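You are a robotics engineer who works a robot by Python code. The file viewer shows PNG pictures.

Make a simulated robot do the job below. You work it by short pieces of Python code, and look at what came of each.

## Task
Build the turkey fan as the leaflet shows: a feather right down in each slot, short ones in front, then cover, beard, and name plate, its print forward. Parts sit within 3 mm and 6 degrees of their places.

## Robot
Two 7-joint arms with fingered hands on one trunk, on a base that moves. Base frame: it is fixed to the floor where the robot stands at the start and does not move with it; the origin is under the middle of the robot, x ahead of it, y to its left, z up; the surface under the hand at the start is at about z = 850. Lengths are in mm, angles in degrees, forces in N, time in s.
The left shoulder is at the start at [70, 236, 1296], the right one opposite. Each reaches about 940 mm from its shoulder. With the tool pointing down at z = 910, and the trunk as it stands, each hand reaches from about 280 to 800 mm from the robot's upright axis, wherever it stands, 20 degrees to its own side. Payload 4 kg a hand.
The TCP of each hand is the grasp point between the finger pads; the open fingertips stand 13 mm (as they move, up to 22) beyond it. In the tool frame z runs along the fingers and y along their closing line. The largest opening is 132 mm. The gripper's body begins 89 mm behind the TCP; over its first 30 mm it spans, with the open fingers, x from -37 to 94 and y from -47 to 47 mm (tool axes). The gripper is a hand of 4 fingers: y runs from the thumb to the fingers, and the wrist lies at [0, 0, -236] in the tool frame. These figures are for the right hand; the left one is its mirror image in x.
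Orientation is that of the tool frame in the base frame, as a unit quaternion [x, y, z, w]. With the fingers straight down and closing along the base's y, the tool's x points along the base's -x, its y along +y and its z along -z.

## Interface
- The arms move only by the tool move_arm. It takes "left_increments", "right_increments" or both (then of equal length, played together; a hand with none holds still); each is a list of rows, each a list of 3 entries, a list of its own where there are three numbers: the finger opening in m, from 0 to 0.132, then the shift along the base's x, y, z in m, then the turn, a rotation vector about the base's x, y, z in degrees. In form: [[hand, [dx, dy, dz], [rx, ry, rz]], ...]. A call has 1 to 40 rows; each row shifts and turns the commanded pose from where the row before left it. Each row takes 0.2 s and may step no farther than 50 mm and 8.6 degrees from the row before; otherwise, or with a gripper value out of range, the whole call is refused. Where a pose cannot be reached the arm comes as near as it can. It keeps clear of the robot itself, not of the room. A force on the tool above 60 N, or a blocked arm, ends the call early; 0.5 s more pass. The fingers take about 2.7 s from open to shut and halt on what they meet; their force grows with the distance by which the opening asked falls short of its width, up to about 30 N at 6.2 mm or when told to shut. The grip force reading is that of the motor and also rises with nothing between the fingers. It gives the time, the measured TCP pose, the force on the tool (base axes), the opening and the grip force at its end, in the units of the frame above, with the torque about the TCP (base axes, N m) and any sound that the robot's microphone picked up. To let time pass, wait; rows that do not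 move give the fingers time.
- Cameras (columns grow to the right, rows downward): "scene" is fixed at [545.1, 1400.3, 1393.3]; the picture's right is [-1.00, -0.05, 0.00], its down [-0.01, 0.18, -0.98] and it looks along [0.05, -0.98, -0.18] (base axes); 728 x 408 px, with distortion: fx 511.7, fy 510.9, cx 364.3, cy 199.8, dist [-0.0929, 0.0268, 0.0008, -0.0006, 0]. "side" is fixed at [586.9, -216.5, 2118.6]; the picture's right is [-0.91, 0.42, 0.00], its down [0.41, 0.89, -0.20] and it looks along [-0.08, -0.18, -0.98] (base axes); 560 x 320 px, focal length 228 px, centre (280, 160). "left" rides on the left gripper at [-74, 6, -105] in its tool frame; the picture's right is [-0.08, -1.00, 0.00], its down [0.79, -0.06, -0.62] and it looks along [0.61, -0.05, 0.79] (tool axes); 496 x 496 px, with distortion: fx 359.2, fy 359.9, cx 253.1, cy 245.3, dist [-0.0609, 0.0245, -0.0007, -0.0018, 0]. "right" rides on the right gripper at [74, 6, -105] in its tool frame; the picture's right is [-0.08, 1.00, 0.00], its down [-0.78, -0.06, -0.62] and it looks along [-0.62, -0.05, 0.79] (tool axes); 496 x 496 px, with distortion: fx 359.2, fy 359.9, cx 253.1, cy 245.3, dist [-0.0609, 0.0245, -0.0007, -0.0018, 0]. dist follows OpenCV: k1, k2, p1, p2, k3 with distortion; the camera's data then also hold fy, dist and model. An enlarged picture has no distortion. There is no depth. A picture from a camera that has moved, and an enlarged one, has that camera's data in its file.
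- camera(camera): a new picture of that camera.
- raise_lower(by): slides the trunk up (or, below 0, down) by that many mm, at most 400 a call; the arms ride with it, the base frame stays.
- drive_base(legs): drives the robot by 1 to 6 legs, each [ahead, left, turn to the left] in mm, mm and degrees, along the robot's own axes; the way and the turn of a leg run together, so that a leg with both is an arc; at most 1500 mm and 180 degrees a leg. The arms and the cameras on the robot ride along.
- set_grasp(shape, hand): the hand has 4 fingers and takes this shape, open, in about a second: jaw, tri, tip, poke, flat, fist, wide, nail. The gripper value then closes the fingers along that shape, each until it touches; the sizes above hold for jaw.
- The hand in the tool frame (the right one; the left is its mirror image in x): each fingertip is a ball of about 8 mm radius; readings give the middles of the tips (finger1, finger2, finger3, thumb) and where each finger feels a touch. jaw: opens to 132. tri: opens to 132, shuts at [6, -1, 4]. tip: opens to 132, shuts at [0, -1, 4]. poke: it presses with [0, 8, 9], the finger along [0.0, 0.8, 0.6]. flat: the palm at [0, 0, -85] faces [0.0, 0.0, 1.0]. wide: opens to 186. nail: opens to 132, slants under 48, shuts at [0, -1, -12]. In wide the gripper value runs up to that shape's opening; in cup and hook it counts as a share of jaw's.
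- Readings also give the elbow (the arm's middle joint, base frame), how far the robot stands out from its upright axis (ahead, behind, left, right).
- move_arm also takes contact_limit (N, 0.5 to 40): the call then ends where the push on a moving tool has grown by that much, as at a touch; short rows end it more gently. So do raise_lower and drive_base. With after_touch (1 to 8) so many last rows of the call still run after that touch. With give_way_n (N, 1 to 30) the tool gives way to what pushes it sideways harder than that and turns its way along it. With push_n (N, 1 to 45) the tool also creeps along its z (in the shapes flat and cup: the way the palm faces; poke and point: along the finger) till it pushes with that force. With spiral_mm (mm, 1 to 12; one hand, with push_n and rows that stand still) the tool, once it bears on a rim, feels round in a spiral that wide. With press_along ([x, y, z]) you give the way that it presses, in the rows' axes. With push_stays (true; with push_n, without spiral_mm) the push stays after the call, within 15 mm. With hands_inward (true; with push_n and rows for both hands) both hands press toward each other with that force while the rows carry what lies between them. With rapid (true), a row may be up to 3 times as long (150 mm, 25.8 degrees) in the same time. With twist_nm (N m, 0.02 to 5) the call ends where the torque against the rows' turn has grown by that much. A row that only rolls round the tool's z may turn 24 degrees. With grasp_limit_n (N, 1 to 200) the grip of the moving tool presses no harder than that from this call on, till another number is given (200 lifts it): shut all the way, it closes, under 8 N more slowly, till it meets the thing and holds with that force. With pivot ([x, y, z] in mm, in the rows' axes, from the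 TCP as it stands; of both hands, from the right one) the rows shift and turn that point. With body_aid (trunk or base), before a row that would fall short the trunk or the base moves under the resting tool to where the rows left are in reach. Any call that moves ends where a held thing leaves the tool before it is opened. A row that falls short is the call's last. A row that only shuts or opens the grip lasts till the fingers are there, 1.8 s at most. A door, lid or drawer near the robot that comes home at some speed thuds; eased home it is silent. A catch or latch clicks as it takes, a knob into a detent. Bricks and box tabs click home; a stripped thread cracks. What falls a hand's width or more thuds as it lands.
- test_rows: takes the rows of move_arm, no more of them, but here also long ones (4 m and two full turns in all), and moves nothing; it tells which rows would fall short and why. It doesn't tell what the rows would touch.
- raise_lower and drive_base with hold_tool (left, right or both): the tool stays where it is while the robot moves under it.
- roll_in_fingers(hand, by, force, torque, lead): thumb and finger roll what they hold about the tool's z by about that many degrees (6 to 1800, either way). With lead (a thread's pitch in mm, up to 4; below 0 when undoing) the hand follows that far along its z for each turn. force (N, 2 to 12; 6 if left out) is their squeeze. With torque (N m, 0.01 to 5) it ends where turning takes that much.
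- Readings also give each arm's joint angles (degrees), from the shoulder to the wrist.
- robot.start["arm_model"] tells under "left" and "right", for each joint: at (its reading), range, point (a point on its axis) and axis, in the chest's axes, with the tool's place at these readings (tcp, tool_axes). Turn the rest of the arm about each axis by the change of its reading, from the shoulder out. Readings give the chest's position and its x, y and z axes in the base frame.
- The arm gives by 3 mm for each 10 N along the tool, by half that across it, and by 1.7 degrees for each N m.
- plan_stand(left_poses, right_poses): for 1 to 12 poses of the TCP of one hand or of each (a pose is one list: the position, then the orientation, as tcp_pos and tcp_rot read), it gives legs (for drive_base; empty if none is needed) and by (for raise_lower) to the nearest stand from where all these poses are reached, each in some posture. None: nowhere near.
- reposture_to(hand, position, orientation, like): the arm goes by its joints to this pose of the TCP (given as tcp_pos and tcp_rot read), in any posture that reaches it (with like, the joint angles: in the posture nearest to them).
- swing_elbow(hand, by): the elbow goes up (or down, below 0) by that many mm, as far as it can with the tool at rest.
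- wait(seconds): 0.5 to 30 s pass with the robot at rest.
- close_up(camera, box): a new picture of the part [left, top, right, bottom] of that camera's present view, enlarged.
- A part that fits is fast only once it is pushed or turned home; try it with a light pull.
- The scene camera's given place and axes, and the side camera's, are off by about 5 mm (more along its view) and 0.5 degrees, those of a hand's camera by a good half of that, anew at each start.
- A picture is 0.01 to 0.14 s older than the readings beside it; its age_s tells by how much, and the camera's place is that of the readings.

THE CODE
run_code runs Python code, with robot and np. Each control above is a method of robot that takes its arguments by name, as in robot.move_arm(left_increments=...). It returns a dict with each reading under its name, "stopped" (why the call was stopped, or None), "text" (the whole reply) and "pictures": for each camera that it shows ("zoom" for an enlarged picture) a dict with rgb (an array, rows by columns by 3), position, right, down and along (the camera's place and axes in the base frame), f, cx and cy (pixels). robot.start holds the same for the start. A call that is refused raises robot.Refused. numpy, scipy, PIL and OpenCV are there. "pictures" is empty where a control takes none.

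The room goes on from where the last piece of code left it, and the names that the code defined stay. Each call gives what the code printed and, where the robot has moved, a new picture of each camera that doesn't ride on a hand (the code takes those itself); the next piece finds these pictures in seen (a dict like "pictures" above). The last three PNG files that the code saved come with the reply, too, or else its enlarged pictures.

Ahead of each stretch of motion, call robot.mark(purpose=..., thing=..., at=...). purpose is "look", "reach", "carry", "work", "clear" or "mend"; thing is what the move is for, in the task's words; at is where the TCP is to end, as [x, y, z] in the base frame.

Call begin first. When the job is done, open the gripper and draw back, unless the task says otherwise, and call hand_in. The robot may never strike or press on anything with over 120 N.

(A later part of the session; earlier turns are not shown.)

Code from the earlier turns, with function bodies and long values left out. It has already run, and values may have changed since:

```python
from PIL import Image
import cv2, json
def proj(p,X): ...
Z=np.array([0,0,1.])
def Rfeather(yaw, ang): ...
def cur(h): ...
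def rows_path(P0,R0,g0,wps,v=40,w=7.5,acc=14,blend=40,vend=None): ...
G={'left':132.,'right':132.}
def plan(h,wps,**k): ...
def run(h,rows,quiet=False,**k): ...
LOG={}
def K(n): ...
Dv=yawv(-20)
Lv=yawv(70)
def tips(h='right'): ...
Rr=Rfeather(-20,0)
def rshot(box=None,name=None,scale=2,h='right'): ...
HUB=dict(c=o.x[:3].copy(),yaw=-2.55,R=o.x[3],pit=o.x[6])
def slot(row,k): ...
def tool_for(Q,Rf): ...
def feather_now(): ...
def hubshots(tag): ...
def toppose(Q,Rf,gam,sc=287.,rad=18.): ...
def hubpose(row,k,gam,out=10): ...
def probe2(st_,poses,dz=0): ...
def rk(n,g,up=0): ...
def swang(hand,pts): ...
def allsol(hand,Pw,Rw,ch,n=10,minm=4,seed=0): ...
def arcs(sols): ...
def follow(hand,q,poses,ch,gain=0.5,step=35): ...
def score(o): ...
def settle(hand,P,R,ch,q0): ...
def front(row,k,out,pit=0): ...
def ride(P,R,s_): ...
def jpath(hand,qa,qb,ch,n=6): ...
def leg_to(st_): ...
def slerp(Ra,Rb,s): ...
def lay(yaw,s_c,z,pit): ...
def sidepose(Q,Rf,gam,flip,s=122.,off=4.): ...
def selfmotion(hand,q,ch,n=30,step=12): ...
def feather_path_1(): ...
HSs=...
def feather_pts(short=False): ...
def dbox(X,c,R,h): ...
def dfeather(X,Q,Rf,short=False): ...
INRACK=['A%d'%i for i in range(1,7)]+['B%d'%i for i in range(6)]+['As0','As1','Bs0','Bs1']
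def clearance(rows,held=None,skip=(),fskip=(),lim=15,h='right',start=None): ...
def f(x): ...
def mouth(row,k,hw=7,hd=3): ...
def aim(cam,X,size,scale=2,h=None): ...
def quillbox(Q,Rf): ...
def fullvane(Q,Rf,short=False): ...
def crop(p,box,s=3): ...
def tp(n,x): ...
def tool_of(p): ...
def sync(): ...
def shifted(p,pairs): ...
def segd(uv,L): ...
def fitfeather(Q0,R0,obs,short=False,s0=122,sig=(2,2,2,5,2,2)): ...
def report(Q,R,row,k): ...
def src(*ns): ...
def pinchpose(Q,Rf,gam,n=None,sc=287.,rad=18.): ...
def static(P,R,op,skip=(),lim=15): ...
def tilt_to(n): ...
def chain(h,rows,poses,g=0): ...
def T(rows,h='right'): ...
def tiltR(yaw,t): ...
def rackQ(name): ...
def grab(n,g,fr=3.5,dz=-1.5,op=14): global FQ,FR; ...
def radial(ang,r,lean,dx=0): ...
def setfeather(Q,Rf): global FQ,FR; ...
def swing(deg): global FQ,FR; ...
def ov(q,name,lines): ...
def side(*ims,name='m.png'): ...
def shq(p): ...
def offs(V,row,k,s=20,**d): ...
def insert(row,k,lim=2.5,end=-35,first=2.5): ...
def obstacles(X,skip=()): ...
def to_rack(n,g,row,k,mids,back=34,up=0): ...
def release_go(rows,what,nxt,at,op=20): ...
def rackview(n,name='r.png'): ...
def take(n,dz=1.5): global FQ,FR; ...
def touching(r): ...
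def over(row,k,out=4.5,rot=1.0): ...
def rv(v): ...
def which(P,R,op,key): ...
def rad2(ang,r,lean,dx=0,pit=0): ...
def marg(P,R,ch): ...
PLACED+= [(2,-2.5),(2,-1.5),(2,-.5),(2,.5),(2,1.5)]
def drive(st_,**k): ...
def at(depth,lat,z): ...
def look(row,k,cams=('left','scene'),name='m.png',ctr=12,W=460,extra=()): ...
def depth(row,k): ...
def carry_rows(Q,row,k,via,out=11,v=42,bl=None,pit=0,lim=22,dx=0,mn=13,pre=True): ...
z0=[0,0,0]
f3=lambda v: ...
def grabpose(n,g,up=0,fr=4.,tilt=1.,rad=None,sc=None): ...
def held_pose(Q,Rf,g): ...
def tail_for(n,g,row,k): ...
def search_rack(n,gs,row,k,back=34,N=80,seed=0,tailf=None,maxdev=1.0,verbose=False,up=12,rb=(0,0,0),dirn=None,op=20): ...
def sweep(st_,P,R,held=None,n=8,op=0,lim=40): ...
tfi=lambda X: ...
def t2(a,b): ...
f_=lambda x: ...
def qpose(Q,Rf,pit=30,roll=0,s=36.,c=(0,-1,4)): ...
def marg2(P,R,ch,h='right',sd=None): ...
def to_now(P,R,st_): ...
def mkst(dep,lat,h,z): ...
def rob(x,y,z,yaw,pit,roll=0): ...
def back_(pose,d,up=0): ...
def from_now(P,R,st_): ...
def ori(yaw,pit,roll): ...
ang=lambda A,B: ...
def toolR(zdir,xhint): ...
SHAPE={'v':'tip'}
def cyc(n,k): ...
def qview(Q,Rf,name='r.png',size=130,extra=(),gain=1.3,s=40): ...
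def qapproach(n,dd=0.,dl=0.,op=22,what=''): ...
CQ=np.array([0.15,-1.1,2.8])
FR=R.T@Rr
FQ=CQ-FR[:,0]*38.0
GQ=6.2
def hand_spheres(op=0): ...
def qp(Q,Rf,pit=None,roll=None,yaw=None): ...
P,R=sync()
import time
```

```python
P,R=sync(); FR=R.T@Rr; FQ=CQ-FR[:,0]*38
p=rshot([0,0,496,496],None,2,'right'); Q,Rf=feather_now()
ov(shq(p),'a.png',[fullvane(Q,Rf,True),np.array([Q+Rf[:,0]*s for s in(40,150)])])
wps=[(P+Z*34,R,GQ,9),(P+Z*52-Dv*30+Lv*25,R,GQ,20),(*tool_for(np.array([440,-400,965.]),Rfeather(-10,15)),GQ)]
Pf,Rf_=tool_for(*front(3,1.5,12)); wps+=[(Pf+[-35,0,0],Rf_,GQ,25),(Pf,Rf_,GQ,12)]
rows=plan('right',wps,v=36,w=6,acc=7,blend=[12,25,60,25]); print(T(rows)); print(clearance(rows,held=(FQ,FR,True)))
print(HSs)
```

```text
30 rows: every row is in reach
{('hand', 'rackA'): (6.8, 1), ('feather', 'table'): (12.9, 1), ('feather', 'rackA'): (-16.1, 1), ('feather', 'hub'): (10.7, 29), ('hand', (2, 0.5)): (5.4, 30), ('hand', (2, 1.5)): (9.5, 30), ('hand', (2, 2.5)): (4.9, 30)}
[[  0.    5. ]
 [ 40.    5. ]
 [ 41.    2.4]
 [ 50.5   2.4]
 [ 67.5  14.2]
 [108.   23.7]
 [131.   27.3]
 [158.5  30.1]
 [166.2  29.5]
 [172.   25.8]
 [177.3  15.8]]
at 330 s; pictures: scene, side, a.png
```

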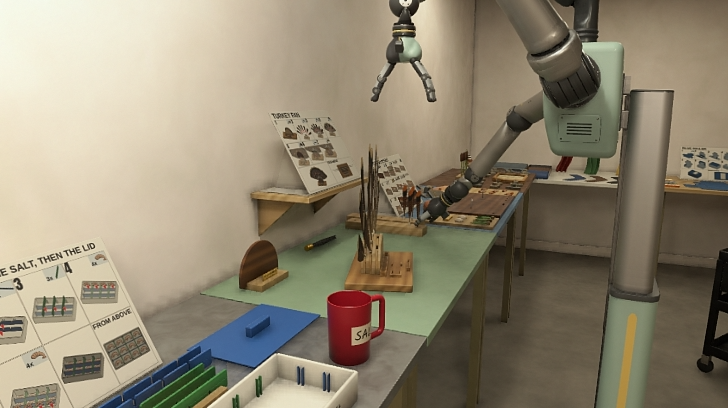

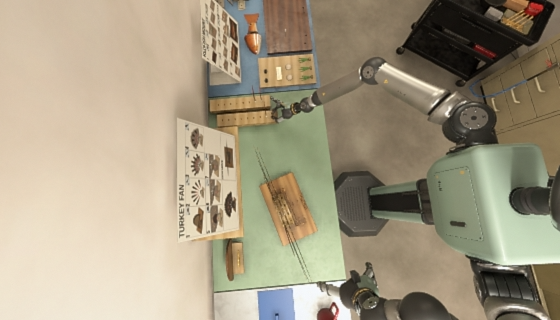

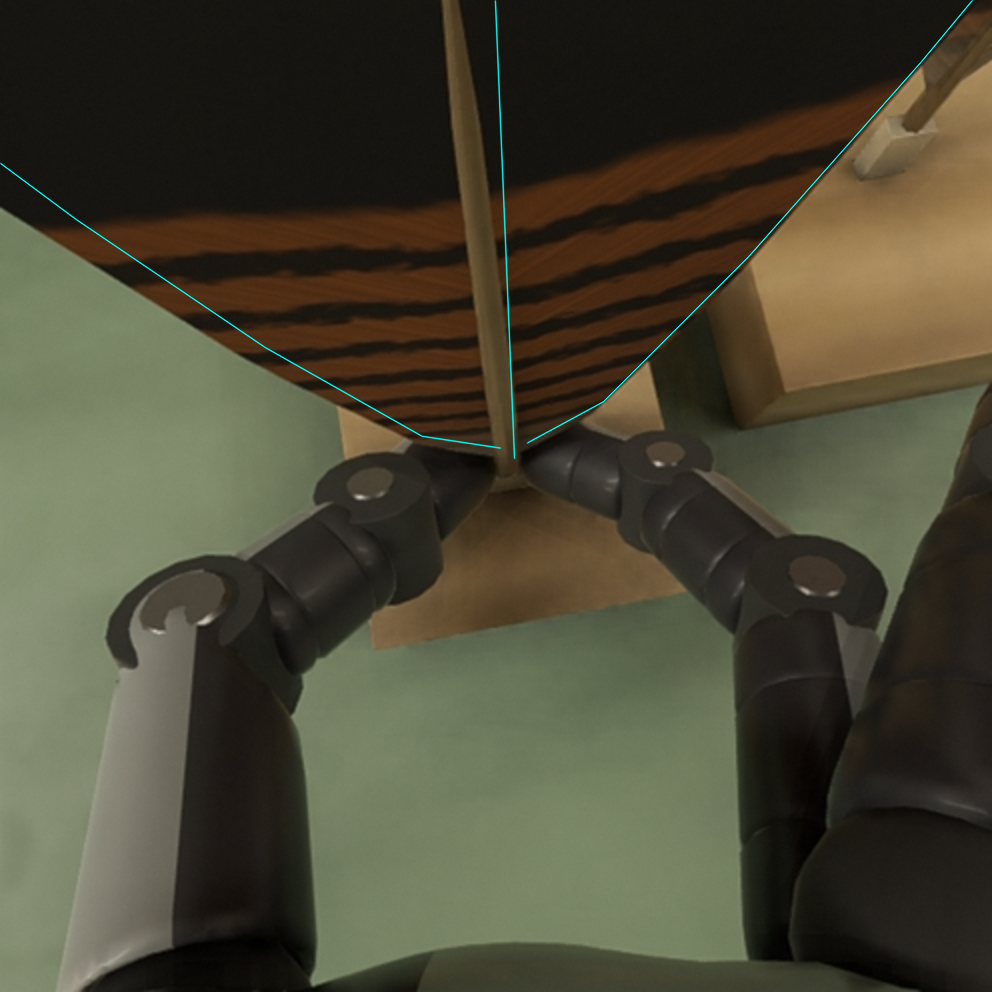

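```python
LOG['s0a']=p
robot.mark(purpose='carry',thing='short feather to its front slot',at=[float(x) for x in Pf])
r=run('right',rows); time.sleep(2)
sync(); p=rshot([0,0,496,496],None,2,'right'); Q,Rf=feather_now()
ov(shq(p),'a.png',[fullvane(Q,Rf,True),np.array([Q+Rf[:,0]*s for s in(40,150)]),mouth(3,1.5),mouth(3,.5)])
V=look(3,1.5,cams=('right','left','scene'))
```

```text
stop: None | t 337.1 | P [573.5 -85.  990.3] x [0.688, 0.445, 0.573] z [0.706, -0.593, -0.387] | F [0.1, 0.3, 0.3] T [0.0, 0.01, 0.03] | w 6.2 g 0.6 | q [57.3, -14.9, -106.8, 57.8, -52.6, -89.9, -155.1]
   > right_touch: [-, [-1.0, 2.1, 3.7], -, [-0.6, -4.1, 3.4]]
   > right joints allow a turn about the tool's z of: [260.0, -30.0]
  quill in slot frame: out 11.1 right 1.0 back -0.5 | roll -0.1, about y -0.11, about z 0.18
  x offsets [   0  460  920 1376] px/mm [8.1, 6.9, 5.8]
at 337 s; pictures: scene, side, a.png, m.png
```

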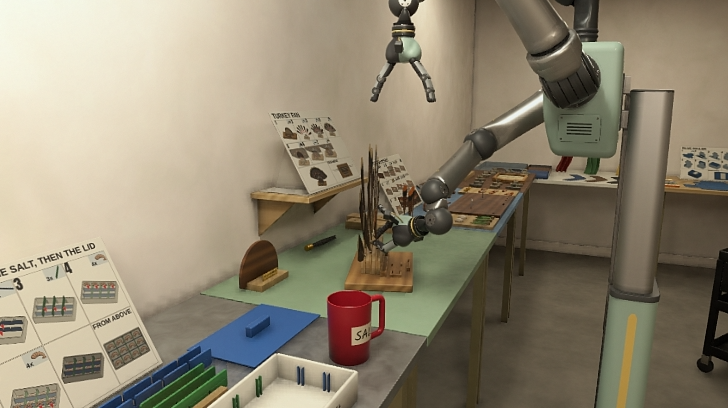

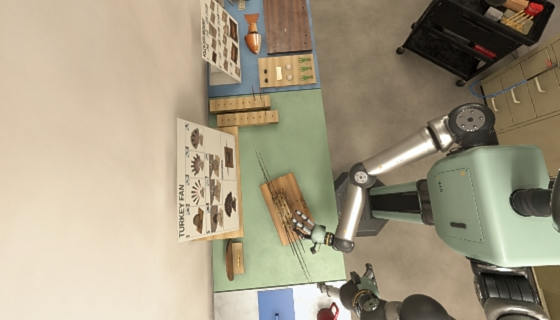

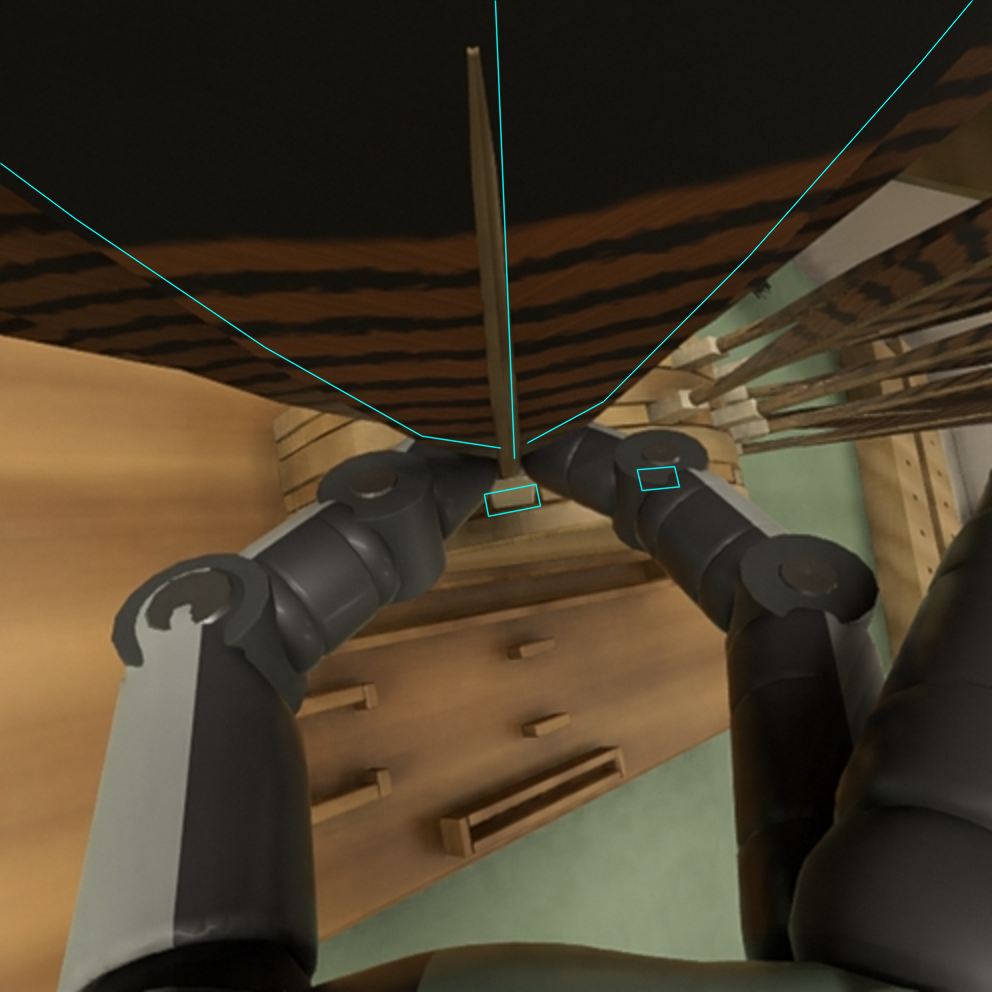

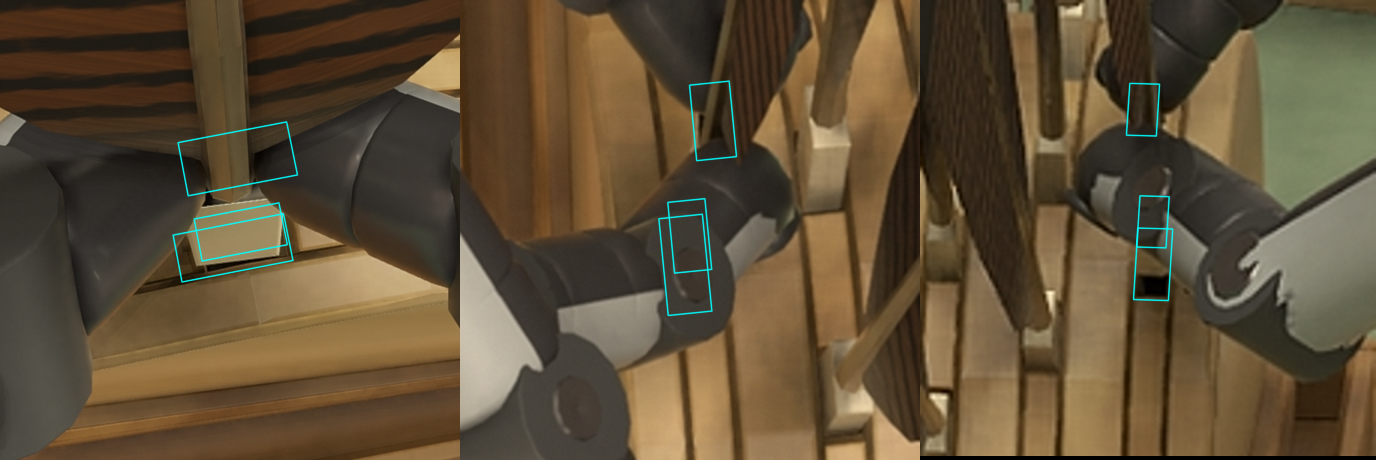

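```python
M_,R_=slot(3,1.5); Q,Rf=feather_now()
pr=aim('right',M_+R_[:,0]*15,90,scale=2); a=ov(shq(pr),None,[mouth(3,1.5)]); Image.fromarray(np.clip(a*1.25,0,255).astype(np.uint8)).save('a.png')
ims=[]
for cam,sz in (('scene',121),('side',94),('left',83)):
    p=aim(cam,M_+R_[:,0]*60,sz,scale=1); u,v=proj(shq(p),M_+R_[:,0]*70)[0]; mmpp=np.linalg.norm(M_-p['position'])/p['f']; s=max(1,int(round(mmpp*3))); hw=int(min(110/mmpp,min(p['rgb'].shape[:2])/2-1)); 
    q=shq(p); LOG['s0'+cam]=q
    ov(q,cam+'.png',[mouth(3,1.5),fullvane(Q,Rf,True)]+quillbox(Q,Rf)[:2])
import os
ims=[np.array(Image.open(c+'.png')) for c in('scene','left')]
for c in('scene','side','left'): os.remove(c+'.png')
Image.fromarray(cv2.resize(ims[0],None,fx=2,fy=2,interpolation=cv2.INTER_CUBIC)).save('b.png'); Image.fromarray(cv2.resize(ims[1],None,fx=2,fy=2,interpolation=cv2.INTER_CUBIC)).save('c.png'); print(tips())
```

```text
[[ 22.3  98.4  -8.1]
 [ -0.4   8.9   4.8]
 [-23.4  99.7  -9.2]
 [  0.5 -12.1   2.8]]
at 337 s; pictures: a.png, b.png, c.png
```

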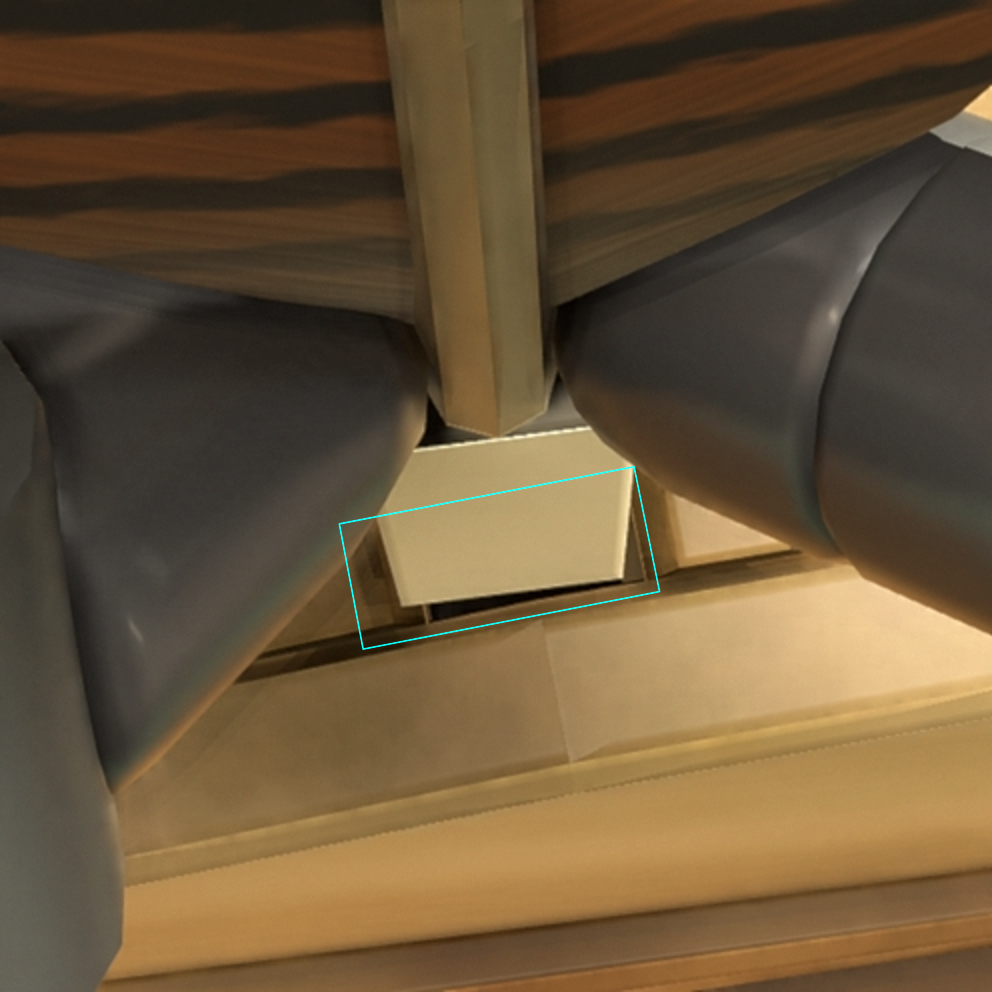

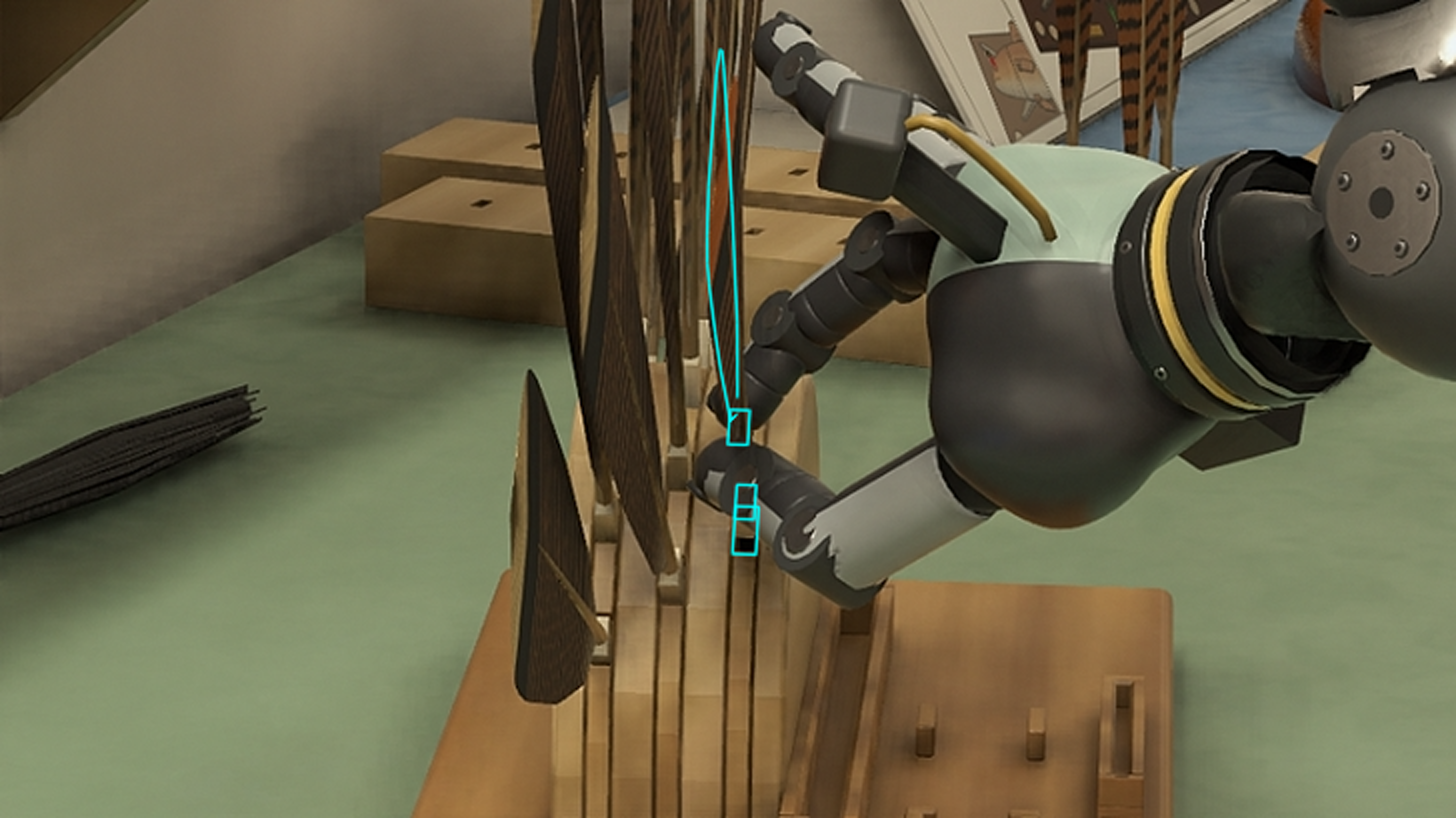

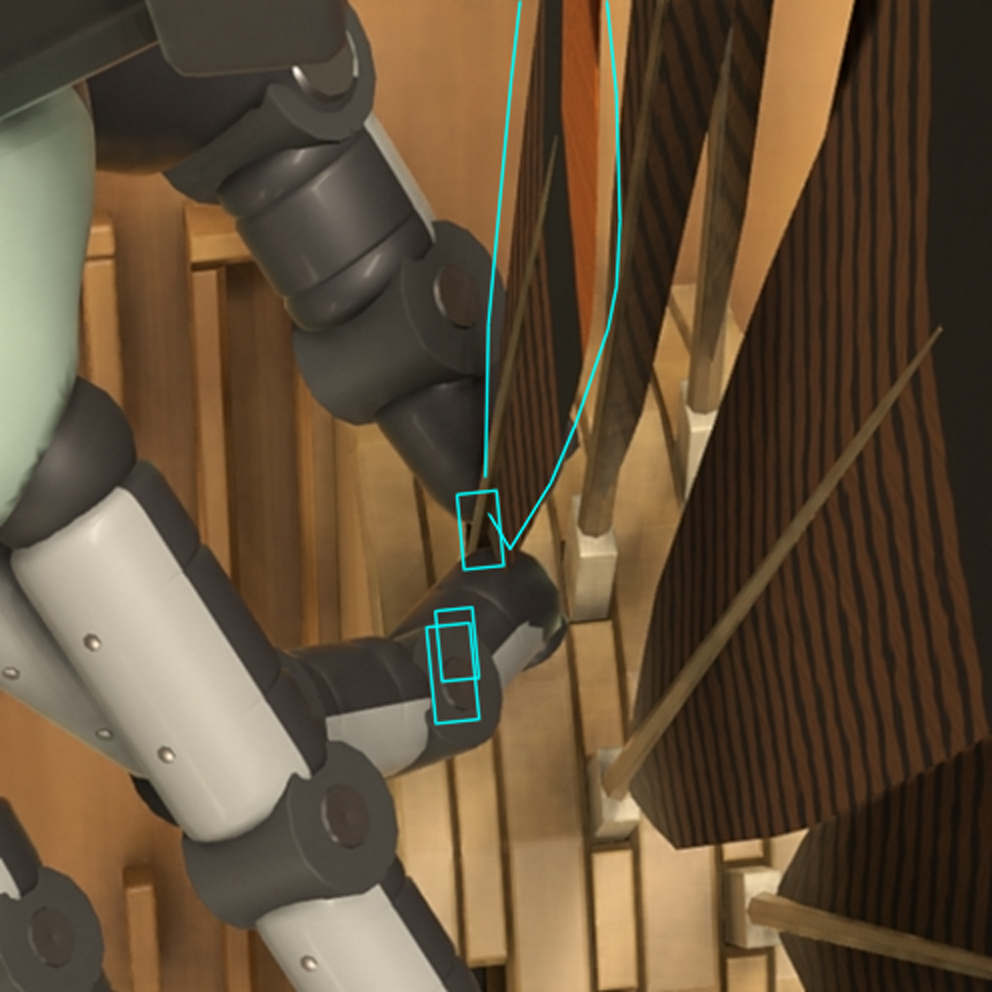

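```python
q=shq(pr); Q,Rf=feather_now()
for s in (-10,-8,-6,-4,0):
    print(s, proj(q,np.array([Q+Rf@[s,-5,-2.5],Q+Rf@[s,5,-2.5],Q+Rf@[s+40,-5,-2.5],Q+Rf@[s+40,5,-2.5]])).round(0).tolist())
print('mouth',proj(q,mouth(3,1.5)).round(0).tolist()); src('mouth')
print(proj(q,np.array([M_+R_@[0,-5,-2.5],M_+R_@[0,5,-2.5],M_+R_@[-3,-5,-2.5],M_+R_@[-3,5,-2.5]])).round(0).tolist())
P,R=sync(); print('pinch s', (P+R@CQ-Q)@Rf[:,0], R_.T@(P+R@CQ-M_))
```

```text
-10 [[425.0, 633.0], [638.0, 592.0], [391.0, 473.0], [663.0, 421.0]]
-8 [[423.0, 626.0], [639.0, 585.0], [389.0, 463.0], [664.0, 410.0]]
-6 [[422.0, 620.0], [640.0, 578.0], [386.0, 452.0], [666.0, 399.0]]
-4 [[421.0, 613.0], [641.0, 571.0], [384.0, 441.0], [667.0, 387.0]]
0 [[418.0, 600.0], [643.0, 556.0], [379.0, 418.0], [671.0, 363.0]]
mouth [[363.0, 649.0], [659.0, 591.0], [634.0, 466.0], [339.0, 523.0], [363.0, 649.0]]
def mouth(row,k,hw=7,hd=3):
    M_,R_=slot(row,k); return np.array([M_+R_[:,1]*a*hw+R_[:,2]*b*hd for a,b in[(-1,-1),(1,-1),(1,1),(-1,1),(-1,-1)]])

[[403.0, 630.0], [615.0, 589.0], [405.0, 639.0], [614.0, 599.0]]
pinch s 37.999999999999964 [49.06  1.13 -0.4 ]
at 337 s; pictures: none, as the robot has not moved
```

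```python
Q,Rf=feather_now(); setfeather(M_+R_[:,0]*4.5-R_[:,1]*1.05,rv(-R_[:,0]*3.5)@Rf)
def ins2(row,k,g,lim=5,end=-33,first=2.5,rot=None,step=4.2):
    P,R=cur('right'); Q,Rf=feather_now(); M_,R_=slot(row,k); e=R_.T@(Q-M_); rows=[]
    lat=-(R_[:,1]*e[1]+R_[:,2]*e[2]); n=max(1,int(np.ceil(max(np.linalg.norm(lat),e[0]-first)/4.5))); d=(lat-R_[:,0]*max(e[0]-first,0))/n
    rr=z0 if rot is None else [float(x) for x in rot/n]
    rows+=[[g/1000,f3(d),rr]]*n; L=min(e[0],first)-end; m=int(np.ceil(L/step))
    rows+=[[g/1000,f3(-R_[:,0]*L/m),z0]]*m
    robot.mark(purpose='carry',thing='short feather into its front slot',at=[float(x) for x in P+lat-R_[:,0]*(e[0]+28)])
    r=run('right',rows,contact_limit=lim); sync(); report(*feather_now(),row,k); return r
r=ins2(3,1.5,GQ,lim=4,end=-31,first=3,rot=R_[:,0]*2)
time.sleep(2); V=look(3,1.5,cams=('right','left','scene'))
```

```text
stop: stopped in row 10 (right hand): the force on the tool changed by as much as was asked; the commanded pose now lies on the row's line, as far along as the tool got | t 339.9 | P [ 573.8 -110.3  968. ] x [0.689, 0.463, 0.558] z [0.712, -0.575, -0.403] | F [-0.2, 2.3, 1.0] T [0.0, -0.01, 0.01] | w 6.9 g 0.9 | q [58.8, -12.8, -111.9, 58.6, -51.0, -85.0, -153.7]
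   > right_touch: [-, [-3.1, 4.2, 6.3], -, [-3.3, -5.9, 7.1]]
   > right joints allow a turn about the tool's z of: [280.0, -40.0]
   > stopped in row 10 (right hand): the force on the tool changed by as much as was asked; the commanded pose now lies on the row's line, as far along as the tool got
  quill in slot frame: out -27.8 right 0.5 back -0.3 | roll -1.7, about y -0.10, about z 0.09
  quill in slot frame: out -27.8 right 0.5 back -0.3 | roll -1.7, about y -0.10, about z 0.09
  x offsets [   0  460  920 1376] px/mm [9.7, 6.9, 5.8]
at 340 s; pictures: scene, side, m.png
```

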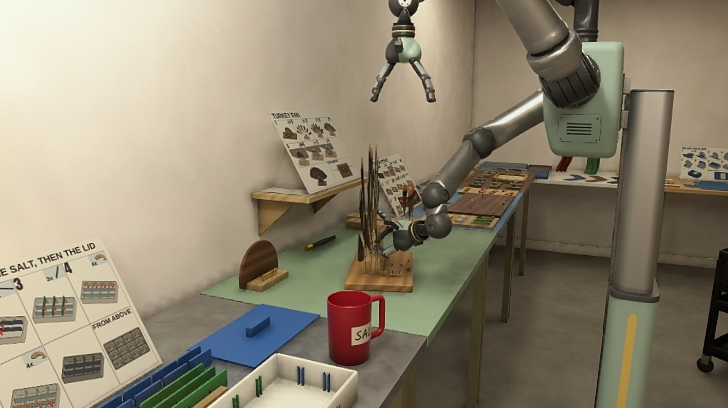

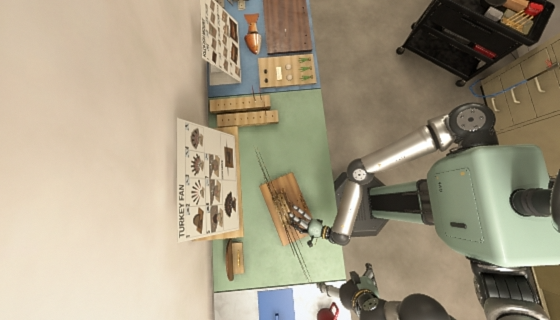

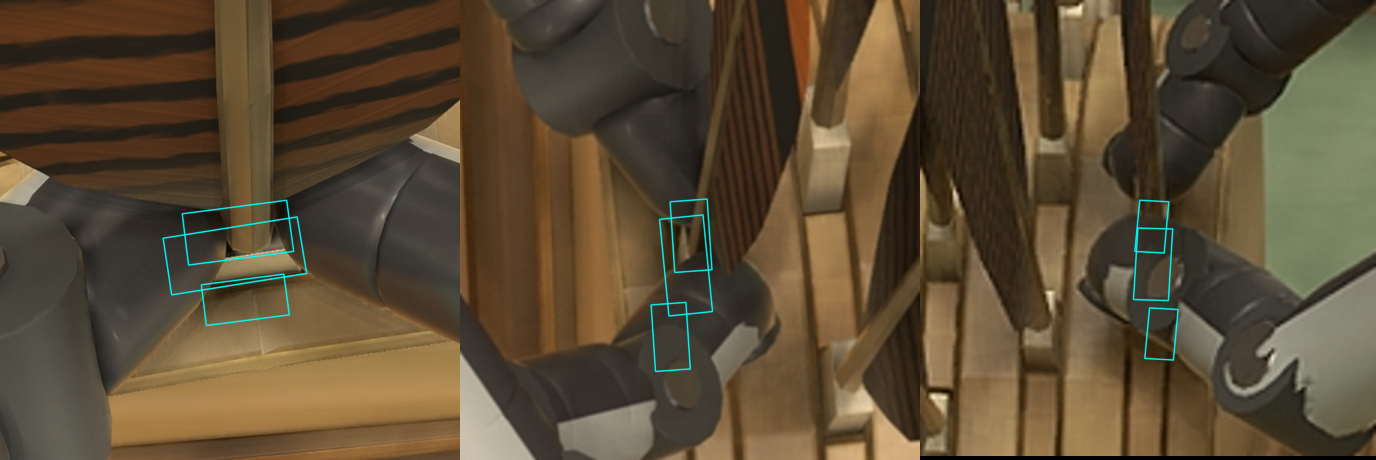

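```python
PLACED.append((3,1.5))
print('model As0',qp(rackQ('As0'),Rr)[0], 'actual (414.4,-685.4,901.3)', tfi(np.array([414.4,-685.4,901.3]))-tfi(qp(rackQ('As0'),Rr)[0]))
SN=44.5
def qn(Q,Rf,**k): P,R=qp(Q+Rf[:,0]*(SN-38),Rf,**k); return P,R
P,R=sync(); Pg,Rg=qn(rackQ('As1'),Rr); Ph=Pg-Dv*16+Z*8
wps=[(P-R[:,2]*30+[-12,0,0],R,20,20),(*tool_for(np.array([430,-400,935.]),Rfeather(-10,15)),22),(Ph-Dv*40+Z*25+Lv*10,Rg,22,25),(Ph,Rg,22,14)]
rows=rows_path(P,R,20,wps,v=38,w=6.5,acc=9,blend=[15,60,25]); print(T(rows)); print(clearance(rows,start=(P,R,20)))
print(static(Pg,Rg,22),static(Pg,Rg,5))
for n,k in (('As1',.5),):
    a=qn(*front(3,k,-28)); print(static(*a,5),static(*a,20))
```

```text
model As0 [ 414.35 -686.33  897.8 ] actual (414.4,-685.4,901.3) [-0.3  0.9  3.5]
26 rows: every row is in reach
{('hand', 'hub'): (7.9, 1), ('hand', (2, 1.5)): (12.7, 1), ('hand', (2, 2.5)): (8.2, 1), ('hand', (3, 1.5)): (0.7, 1), ('hand', 'As1'): (7.9, 26)}
{'rackA': 7.6, 'rackB': 9.4, 'As1': 4.5} {'rackA': 7.9, 'rackB': -4.7, 'As1': -3.5, 'Bs0': 7.3}
{'hub': 5.5, (2, -1.5): 14.1, (2, -0.5): 8.4, (2, 0.5): 8.6, (2, 1.5): 10.8, (3, 1.5): 13.8} {'hub': 6.4, (2, 0.5): 11.0, (2, 1.5): 5.7, (3, 1.5): 10.5}
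at 340 s; pictures: scene, side
```

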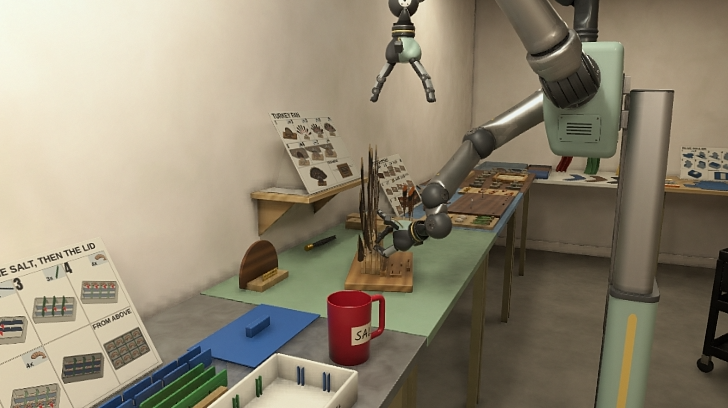

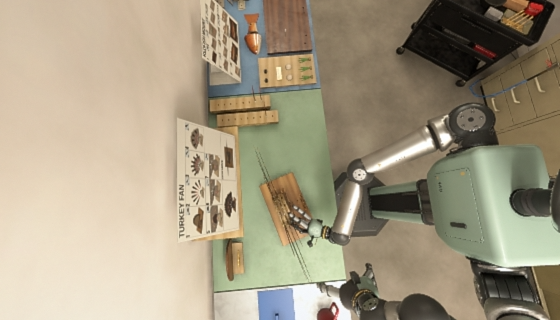

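```python
P,R=sync(); Pg,Rg=qn(rackQ('As1'),Rr); Pg=Pg+Z*1.7+Lv*0.9; Ph=Pg-Dv*12+Z*4
wps=[(P-R[:,2]*26+[-14,0,0],R,20,18),(*tool_for(np.array([430,-400,935.]),Rfeather(-10,15)),20),(Ph-Dv*40+Z*25+Lv*10,Rg,20,25),(Ph,Rg,20,14)]
rows=rows_path(P,R,20,wps,v=38,w=6.5,acc=9,blend=[15,60,25]); print(T(rows)); print(clearance(rows,start=(P,R,20)))
robot.mark(purpose='clear',thing='short feather',at=[float(x) for x in wps[0][0]])
run('right',[[0.020,z0,z0]],quiet=True); sync()
pr=aim('right',M_+R_[:,0]*10,110,scale=1.5); LOG['chk_3_1.5']=pr; a=ov(shq(pr),None,[mouth(3,1.5)]+quillbox(M_-R_[:,0]*27.5,R_)[1:2]); Image.fromarray(np.clip(a*1.25,0,255).astype(np.uint8)).save('a.png')
```

```text
26 rows: every row is in reach
{('hand', 'hub'): (7.8, 1), ('hand', (2, 1.5)): (12.8, 1), ('hand', (2, 2.5)): (8.3, 1), ('hand', (3, 1.5)): (0.6, 1), ('hand', 'As1'): (6.6, 26), ('hand', 'rackA'): (13.3, 26)}
at 341 s; pictures: scene, side, a.png
```

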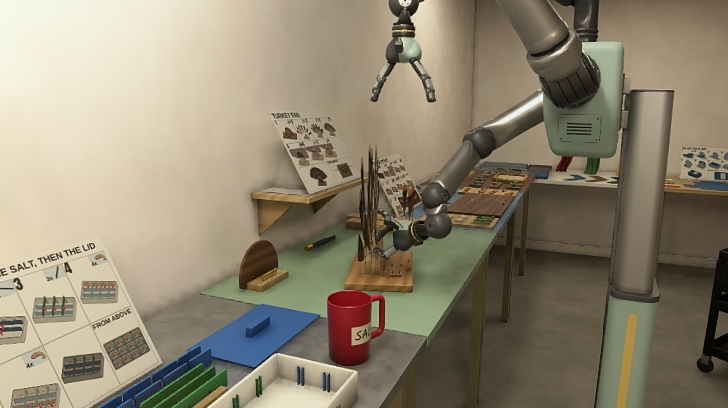

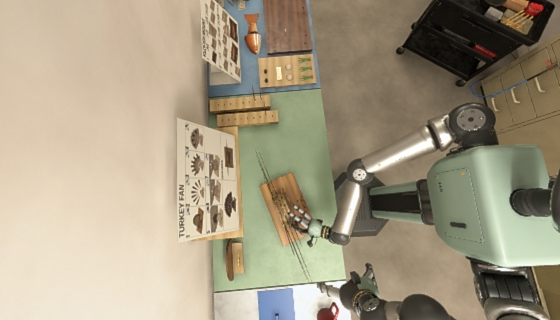

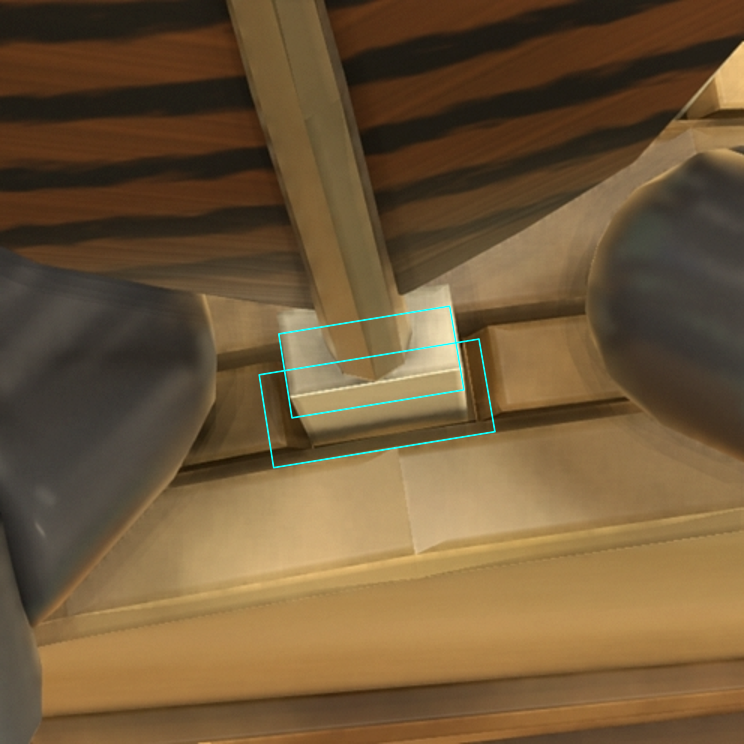

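```python
robot.mark(purpose='reach',thing='second short feather',at=[float(x) for x in Ph])
r=run('right',rows); time.sleep(2)
p=qview(rackQ('As1'),Rr,size=200,s=40)
P,R=sync(); print(tfi(P)-tfi(Pg))
pl=aim('left',HUB['c']+[-25,0,60],130,scale=2); a=ov(shq(pl),None,[quillbox(slot(*e)[0]-slot(*e)[1][:,0]*27,slot(*e)[1])[1] for e in PLACED]); Image.fromarray(a).save('b.png')
```

```text
stop: None | t 347.7 | P [ 437.8 -691.7  910.1] x [0.603, -0.293, 0.742] z [0.644, -0.37, -0.67] | F [0.1, 0.1, -0.3] T [0.05, -0.02, -0.01] | w 22.6 g 0.0 | q [68.3, 48.6, -129.2, 57.2, 7.9, -11.1, -153.4]
   > right joints allow a turn about the tool's z of: [360.0, -30.0]
[-12.9   1.    3.1]
at 348 s; pictures: scene, side, r.png, b.png
```

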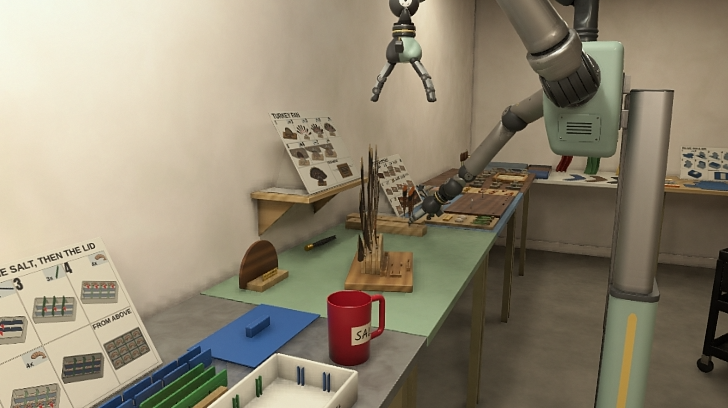

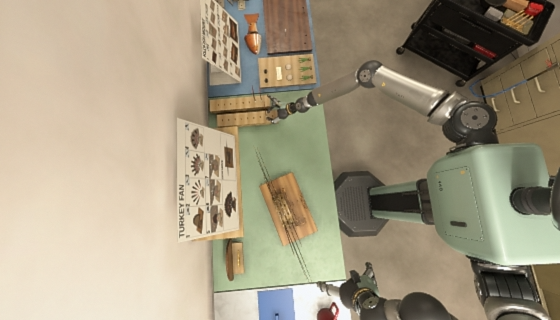

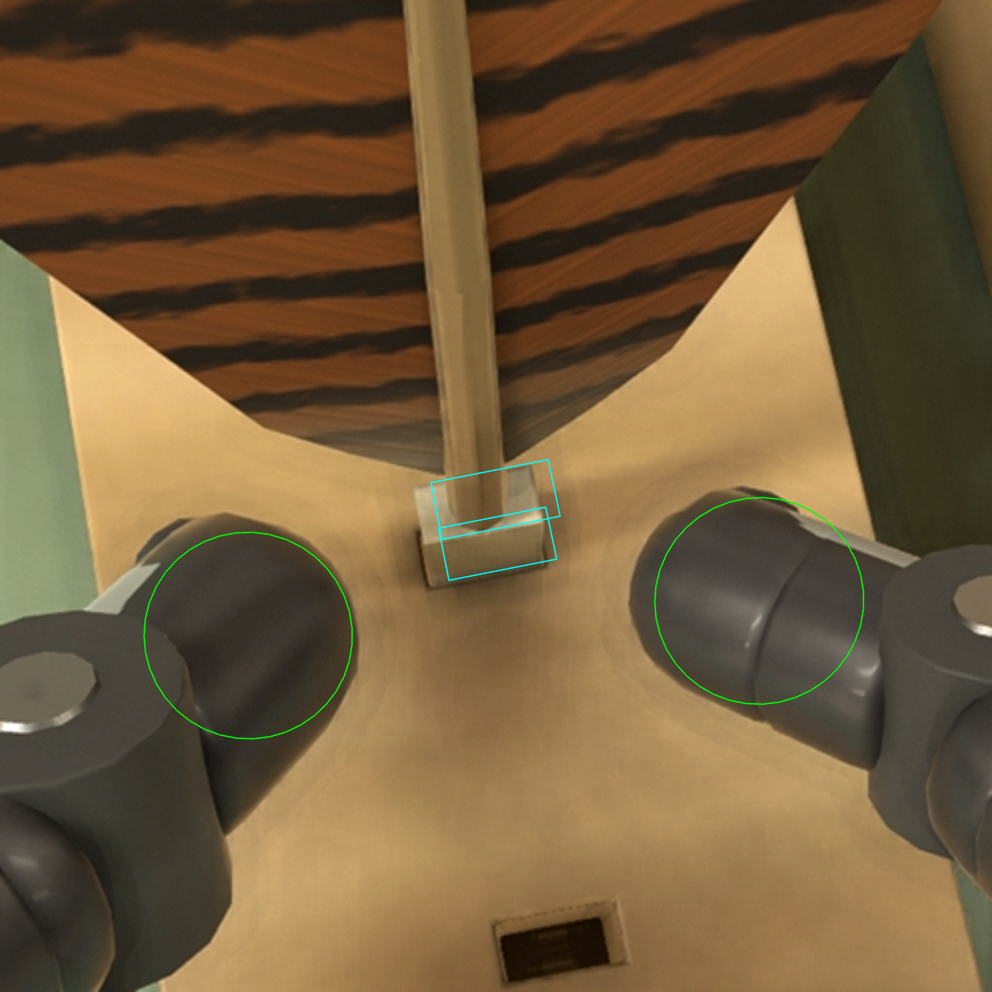

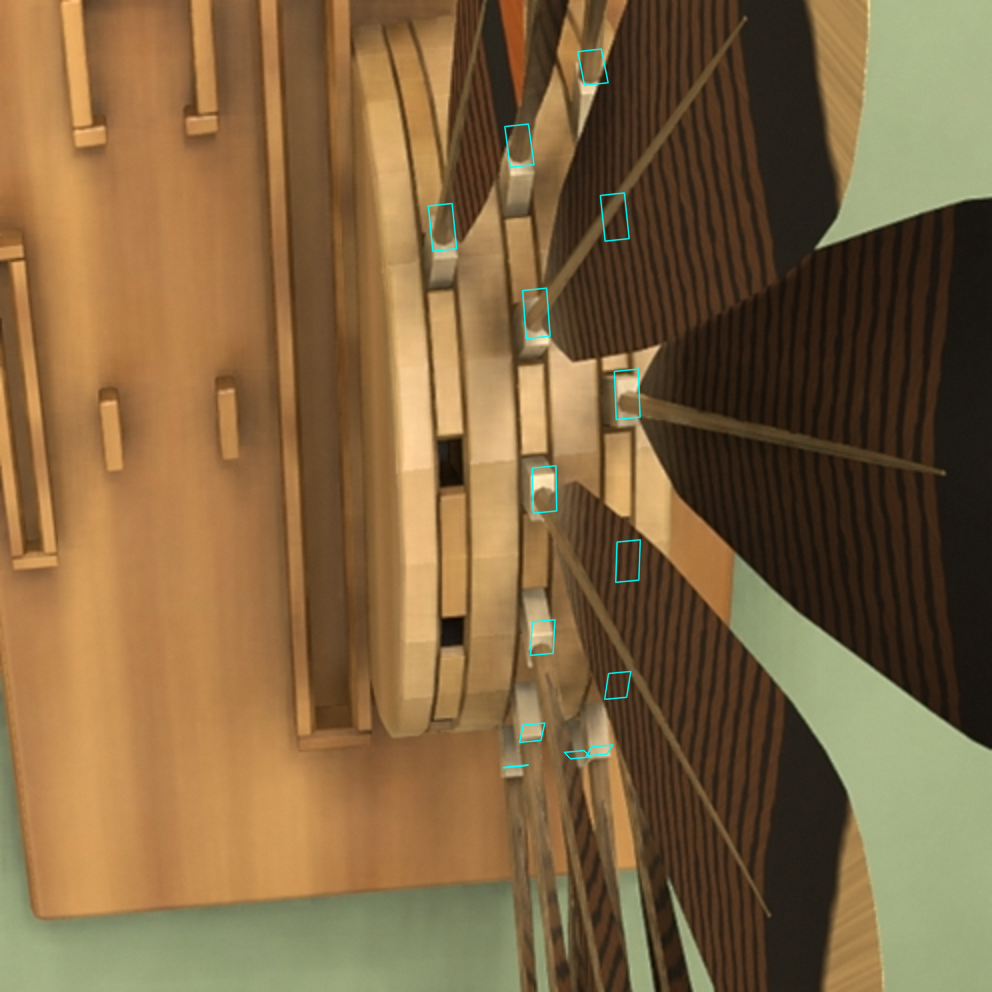

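```python
P,R=sync(); Pg2=Pg-Lv*0.5-Dv*0.5-Z*0.7
robot.mark(purpose='reach',thing='second short feather',at=[float(x) for x in Pg2])
rows=plan('right',[(Pg2,Rg,15,7)],v=7,w=2,acc=5); r=run('right',rows,contact_limit=4); time.sleep(1.5)
p=qview(rackQ('As1'),Rr,size=160,s=40); print(tfi(sync()[0])-tfi(Pg2))
```

```text
stop: None | t 348.9 | P [ 448.6 -698.   905.7] x [0.603, -0.293, 0.742] z [0.644, -0.37, -0.67] | F [-0.4, -0.1, 0.6] T [-0.02, -0.01, 0.04] | w 16.0 g 0.0 | q [66.9, 46.0, -128.5, 52.3, 7.5, -8.9, -152.3]
   > right joints allow a turn about the tool's z of: [360.0, -30.0]
[ 0.3  0.1 -0.8]
at 349 s; pictures: scene, side, r.png
```

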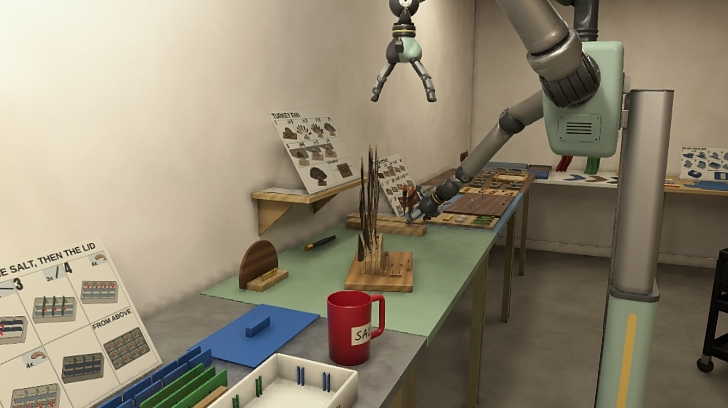

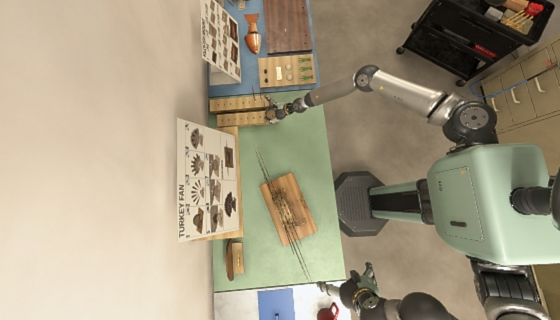

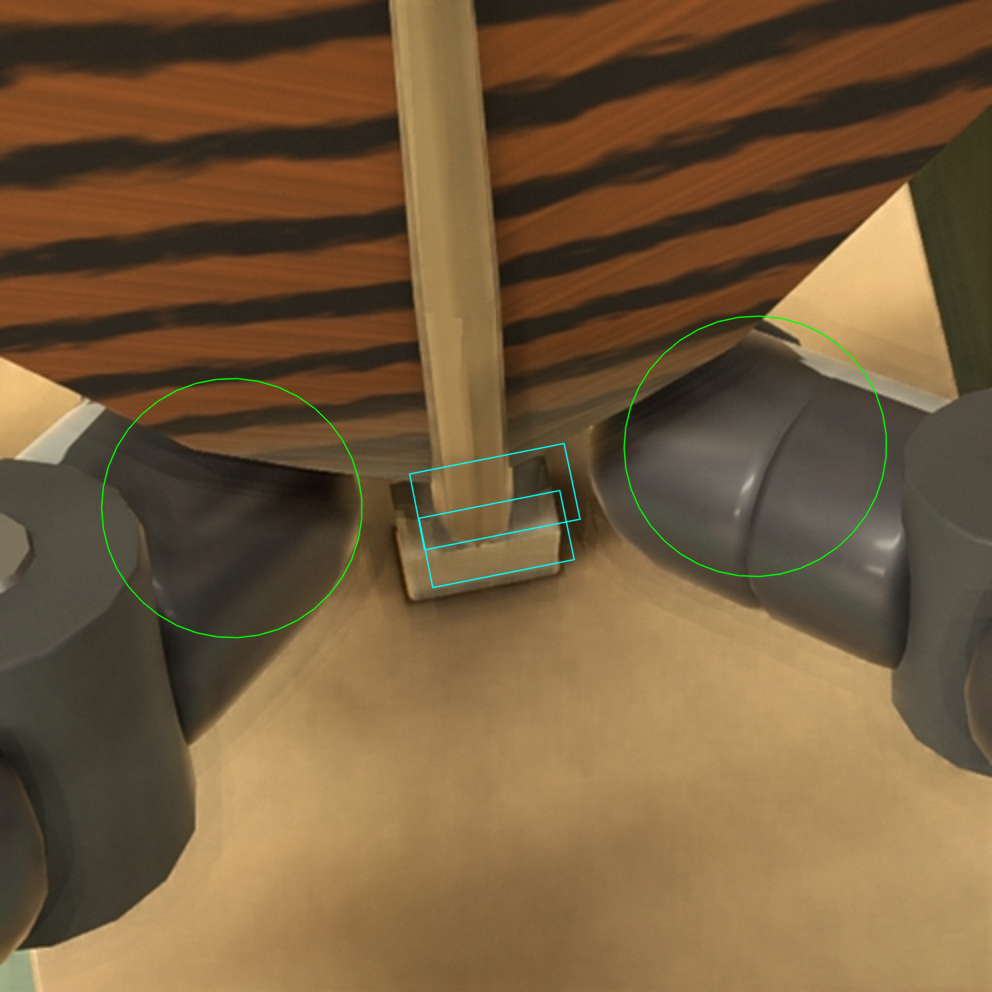

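```python
GN=4.6
P,R=sync(); INRACK.remove('As1')
robot.mark(purpose='reach',thing='second short feather',at=[float(x) for x in P])
r=run('right',[[GN/1000,f3(-Dv*0.4),z0],[GN/1000,z0,z0]],grasp_limit_n=16)
P,R=sync(); FR=R.T@(rv(-Rr[:,2]*1.0)@Rr); FQ=CQ-FR[:,0]*SN
wps=[(P+Z*34,R,GN,9),(P+Z*52-Dv*30+Lv*25,R,GN,20),(*tool_for(np.array([440,-400,965.]),Rfeather(-10,5)),GN)]
Pf,Rf_=tool_for(*front(3,.5,8)); wps+=[(Pf+[-35,0,3],Rf_,GN,25),(Pf,Rf_,GN,12)]
rows=plan('right',wps,v=34,w=5.5,acc=7,blend=[12,25,60,25]); print(T(rows)); print(clearance(rows,held=(FQ,FR,True)))
p=qview(rackQ('As1'),Rr,size=160,s=40); print(tips())
```

```text
stop: None | t 350.4 | P [ 448.7 -698.1  906. ] x [0.603, -0.293, 0.742] z [0.644, -0.37, -0.67] | F [0.1, -0.1, 0.8] T [0.01, 0.01, 0.0] | w 7.5 g 6.3 | q [66.9, 46.1, -128.5, 52.3, 7.5, -8.9, -152.3]
   > right_touch: [-, [-1.2, 3.5, 4.0], -, [-2.4, -6.0, 4.9]]
   > right joints allow a turn about the tool's z of: [360.0, -30.0]
28 rows: every row is in reach
{('hand', 'rackA'): (11.2, 1), ('hand', 'rackB'): (-1.7, 1), ('hand', 'Bs0'): (7.6, 1), ('feather', 'table'): (10.7, 1), ('feather', 'rackA'): (-15.6, 2), ('feather', 'hub'): (7.0, 28), ('hand', (2, -0.5)): (5.8, 28), ('hand', (2, 0.5)): (7.6, 28), ('hand', (2, 1.5)): (14.9, 28)}
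[[ 22.6  91.1  -3.5]
 [  0.4   8.2   4.1]
 [-23.2  89.1  -1.8]
 [  0.2 -11.6   2.3]]
at 350 s; pictures: scene, side, r.png
```

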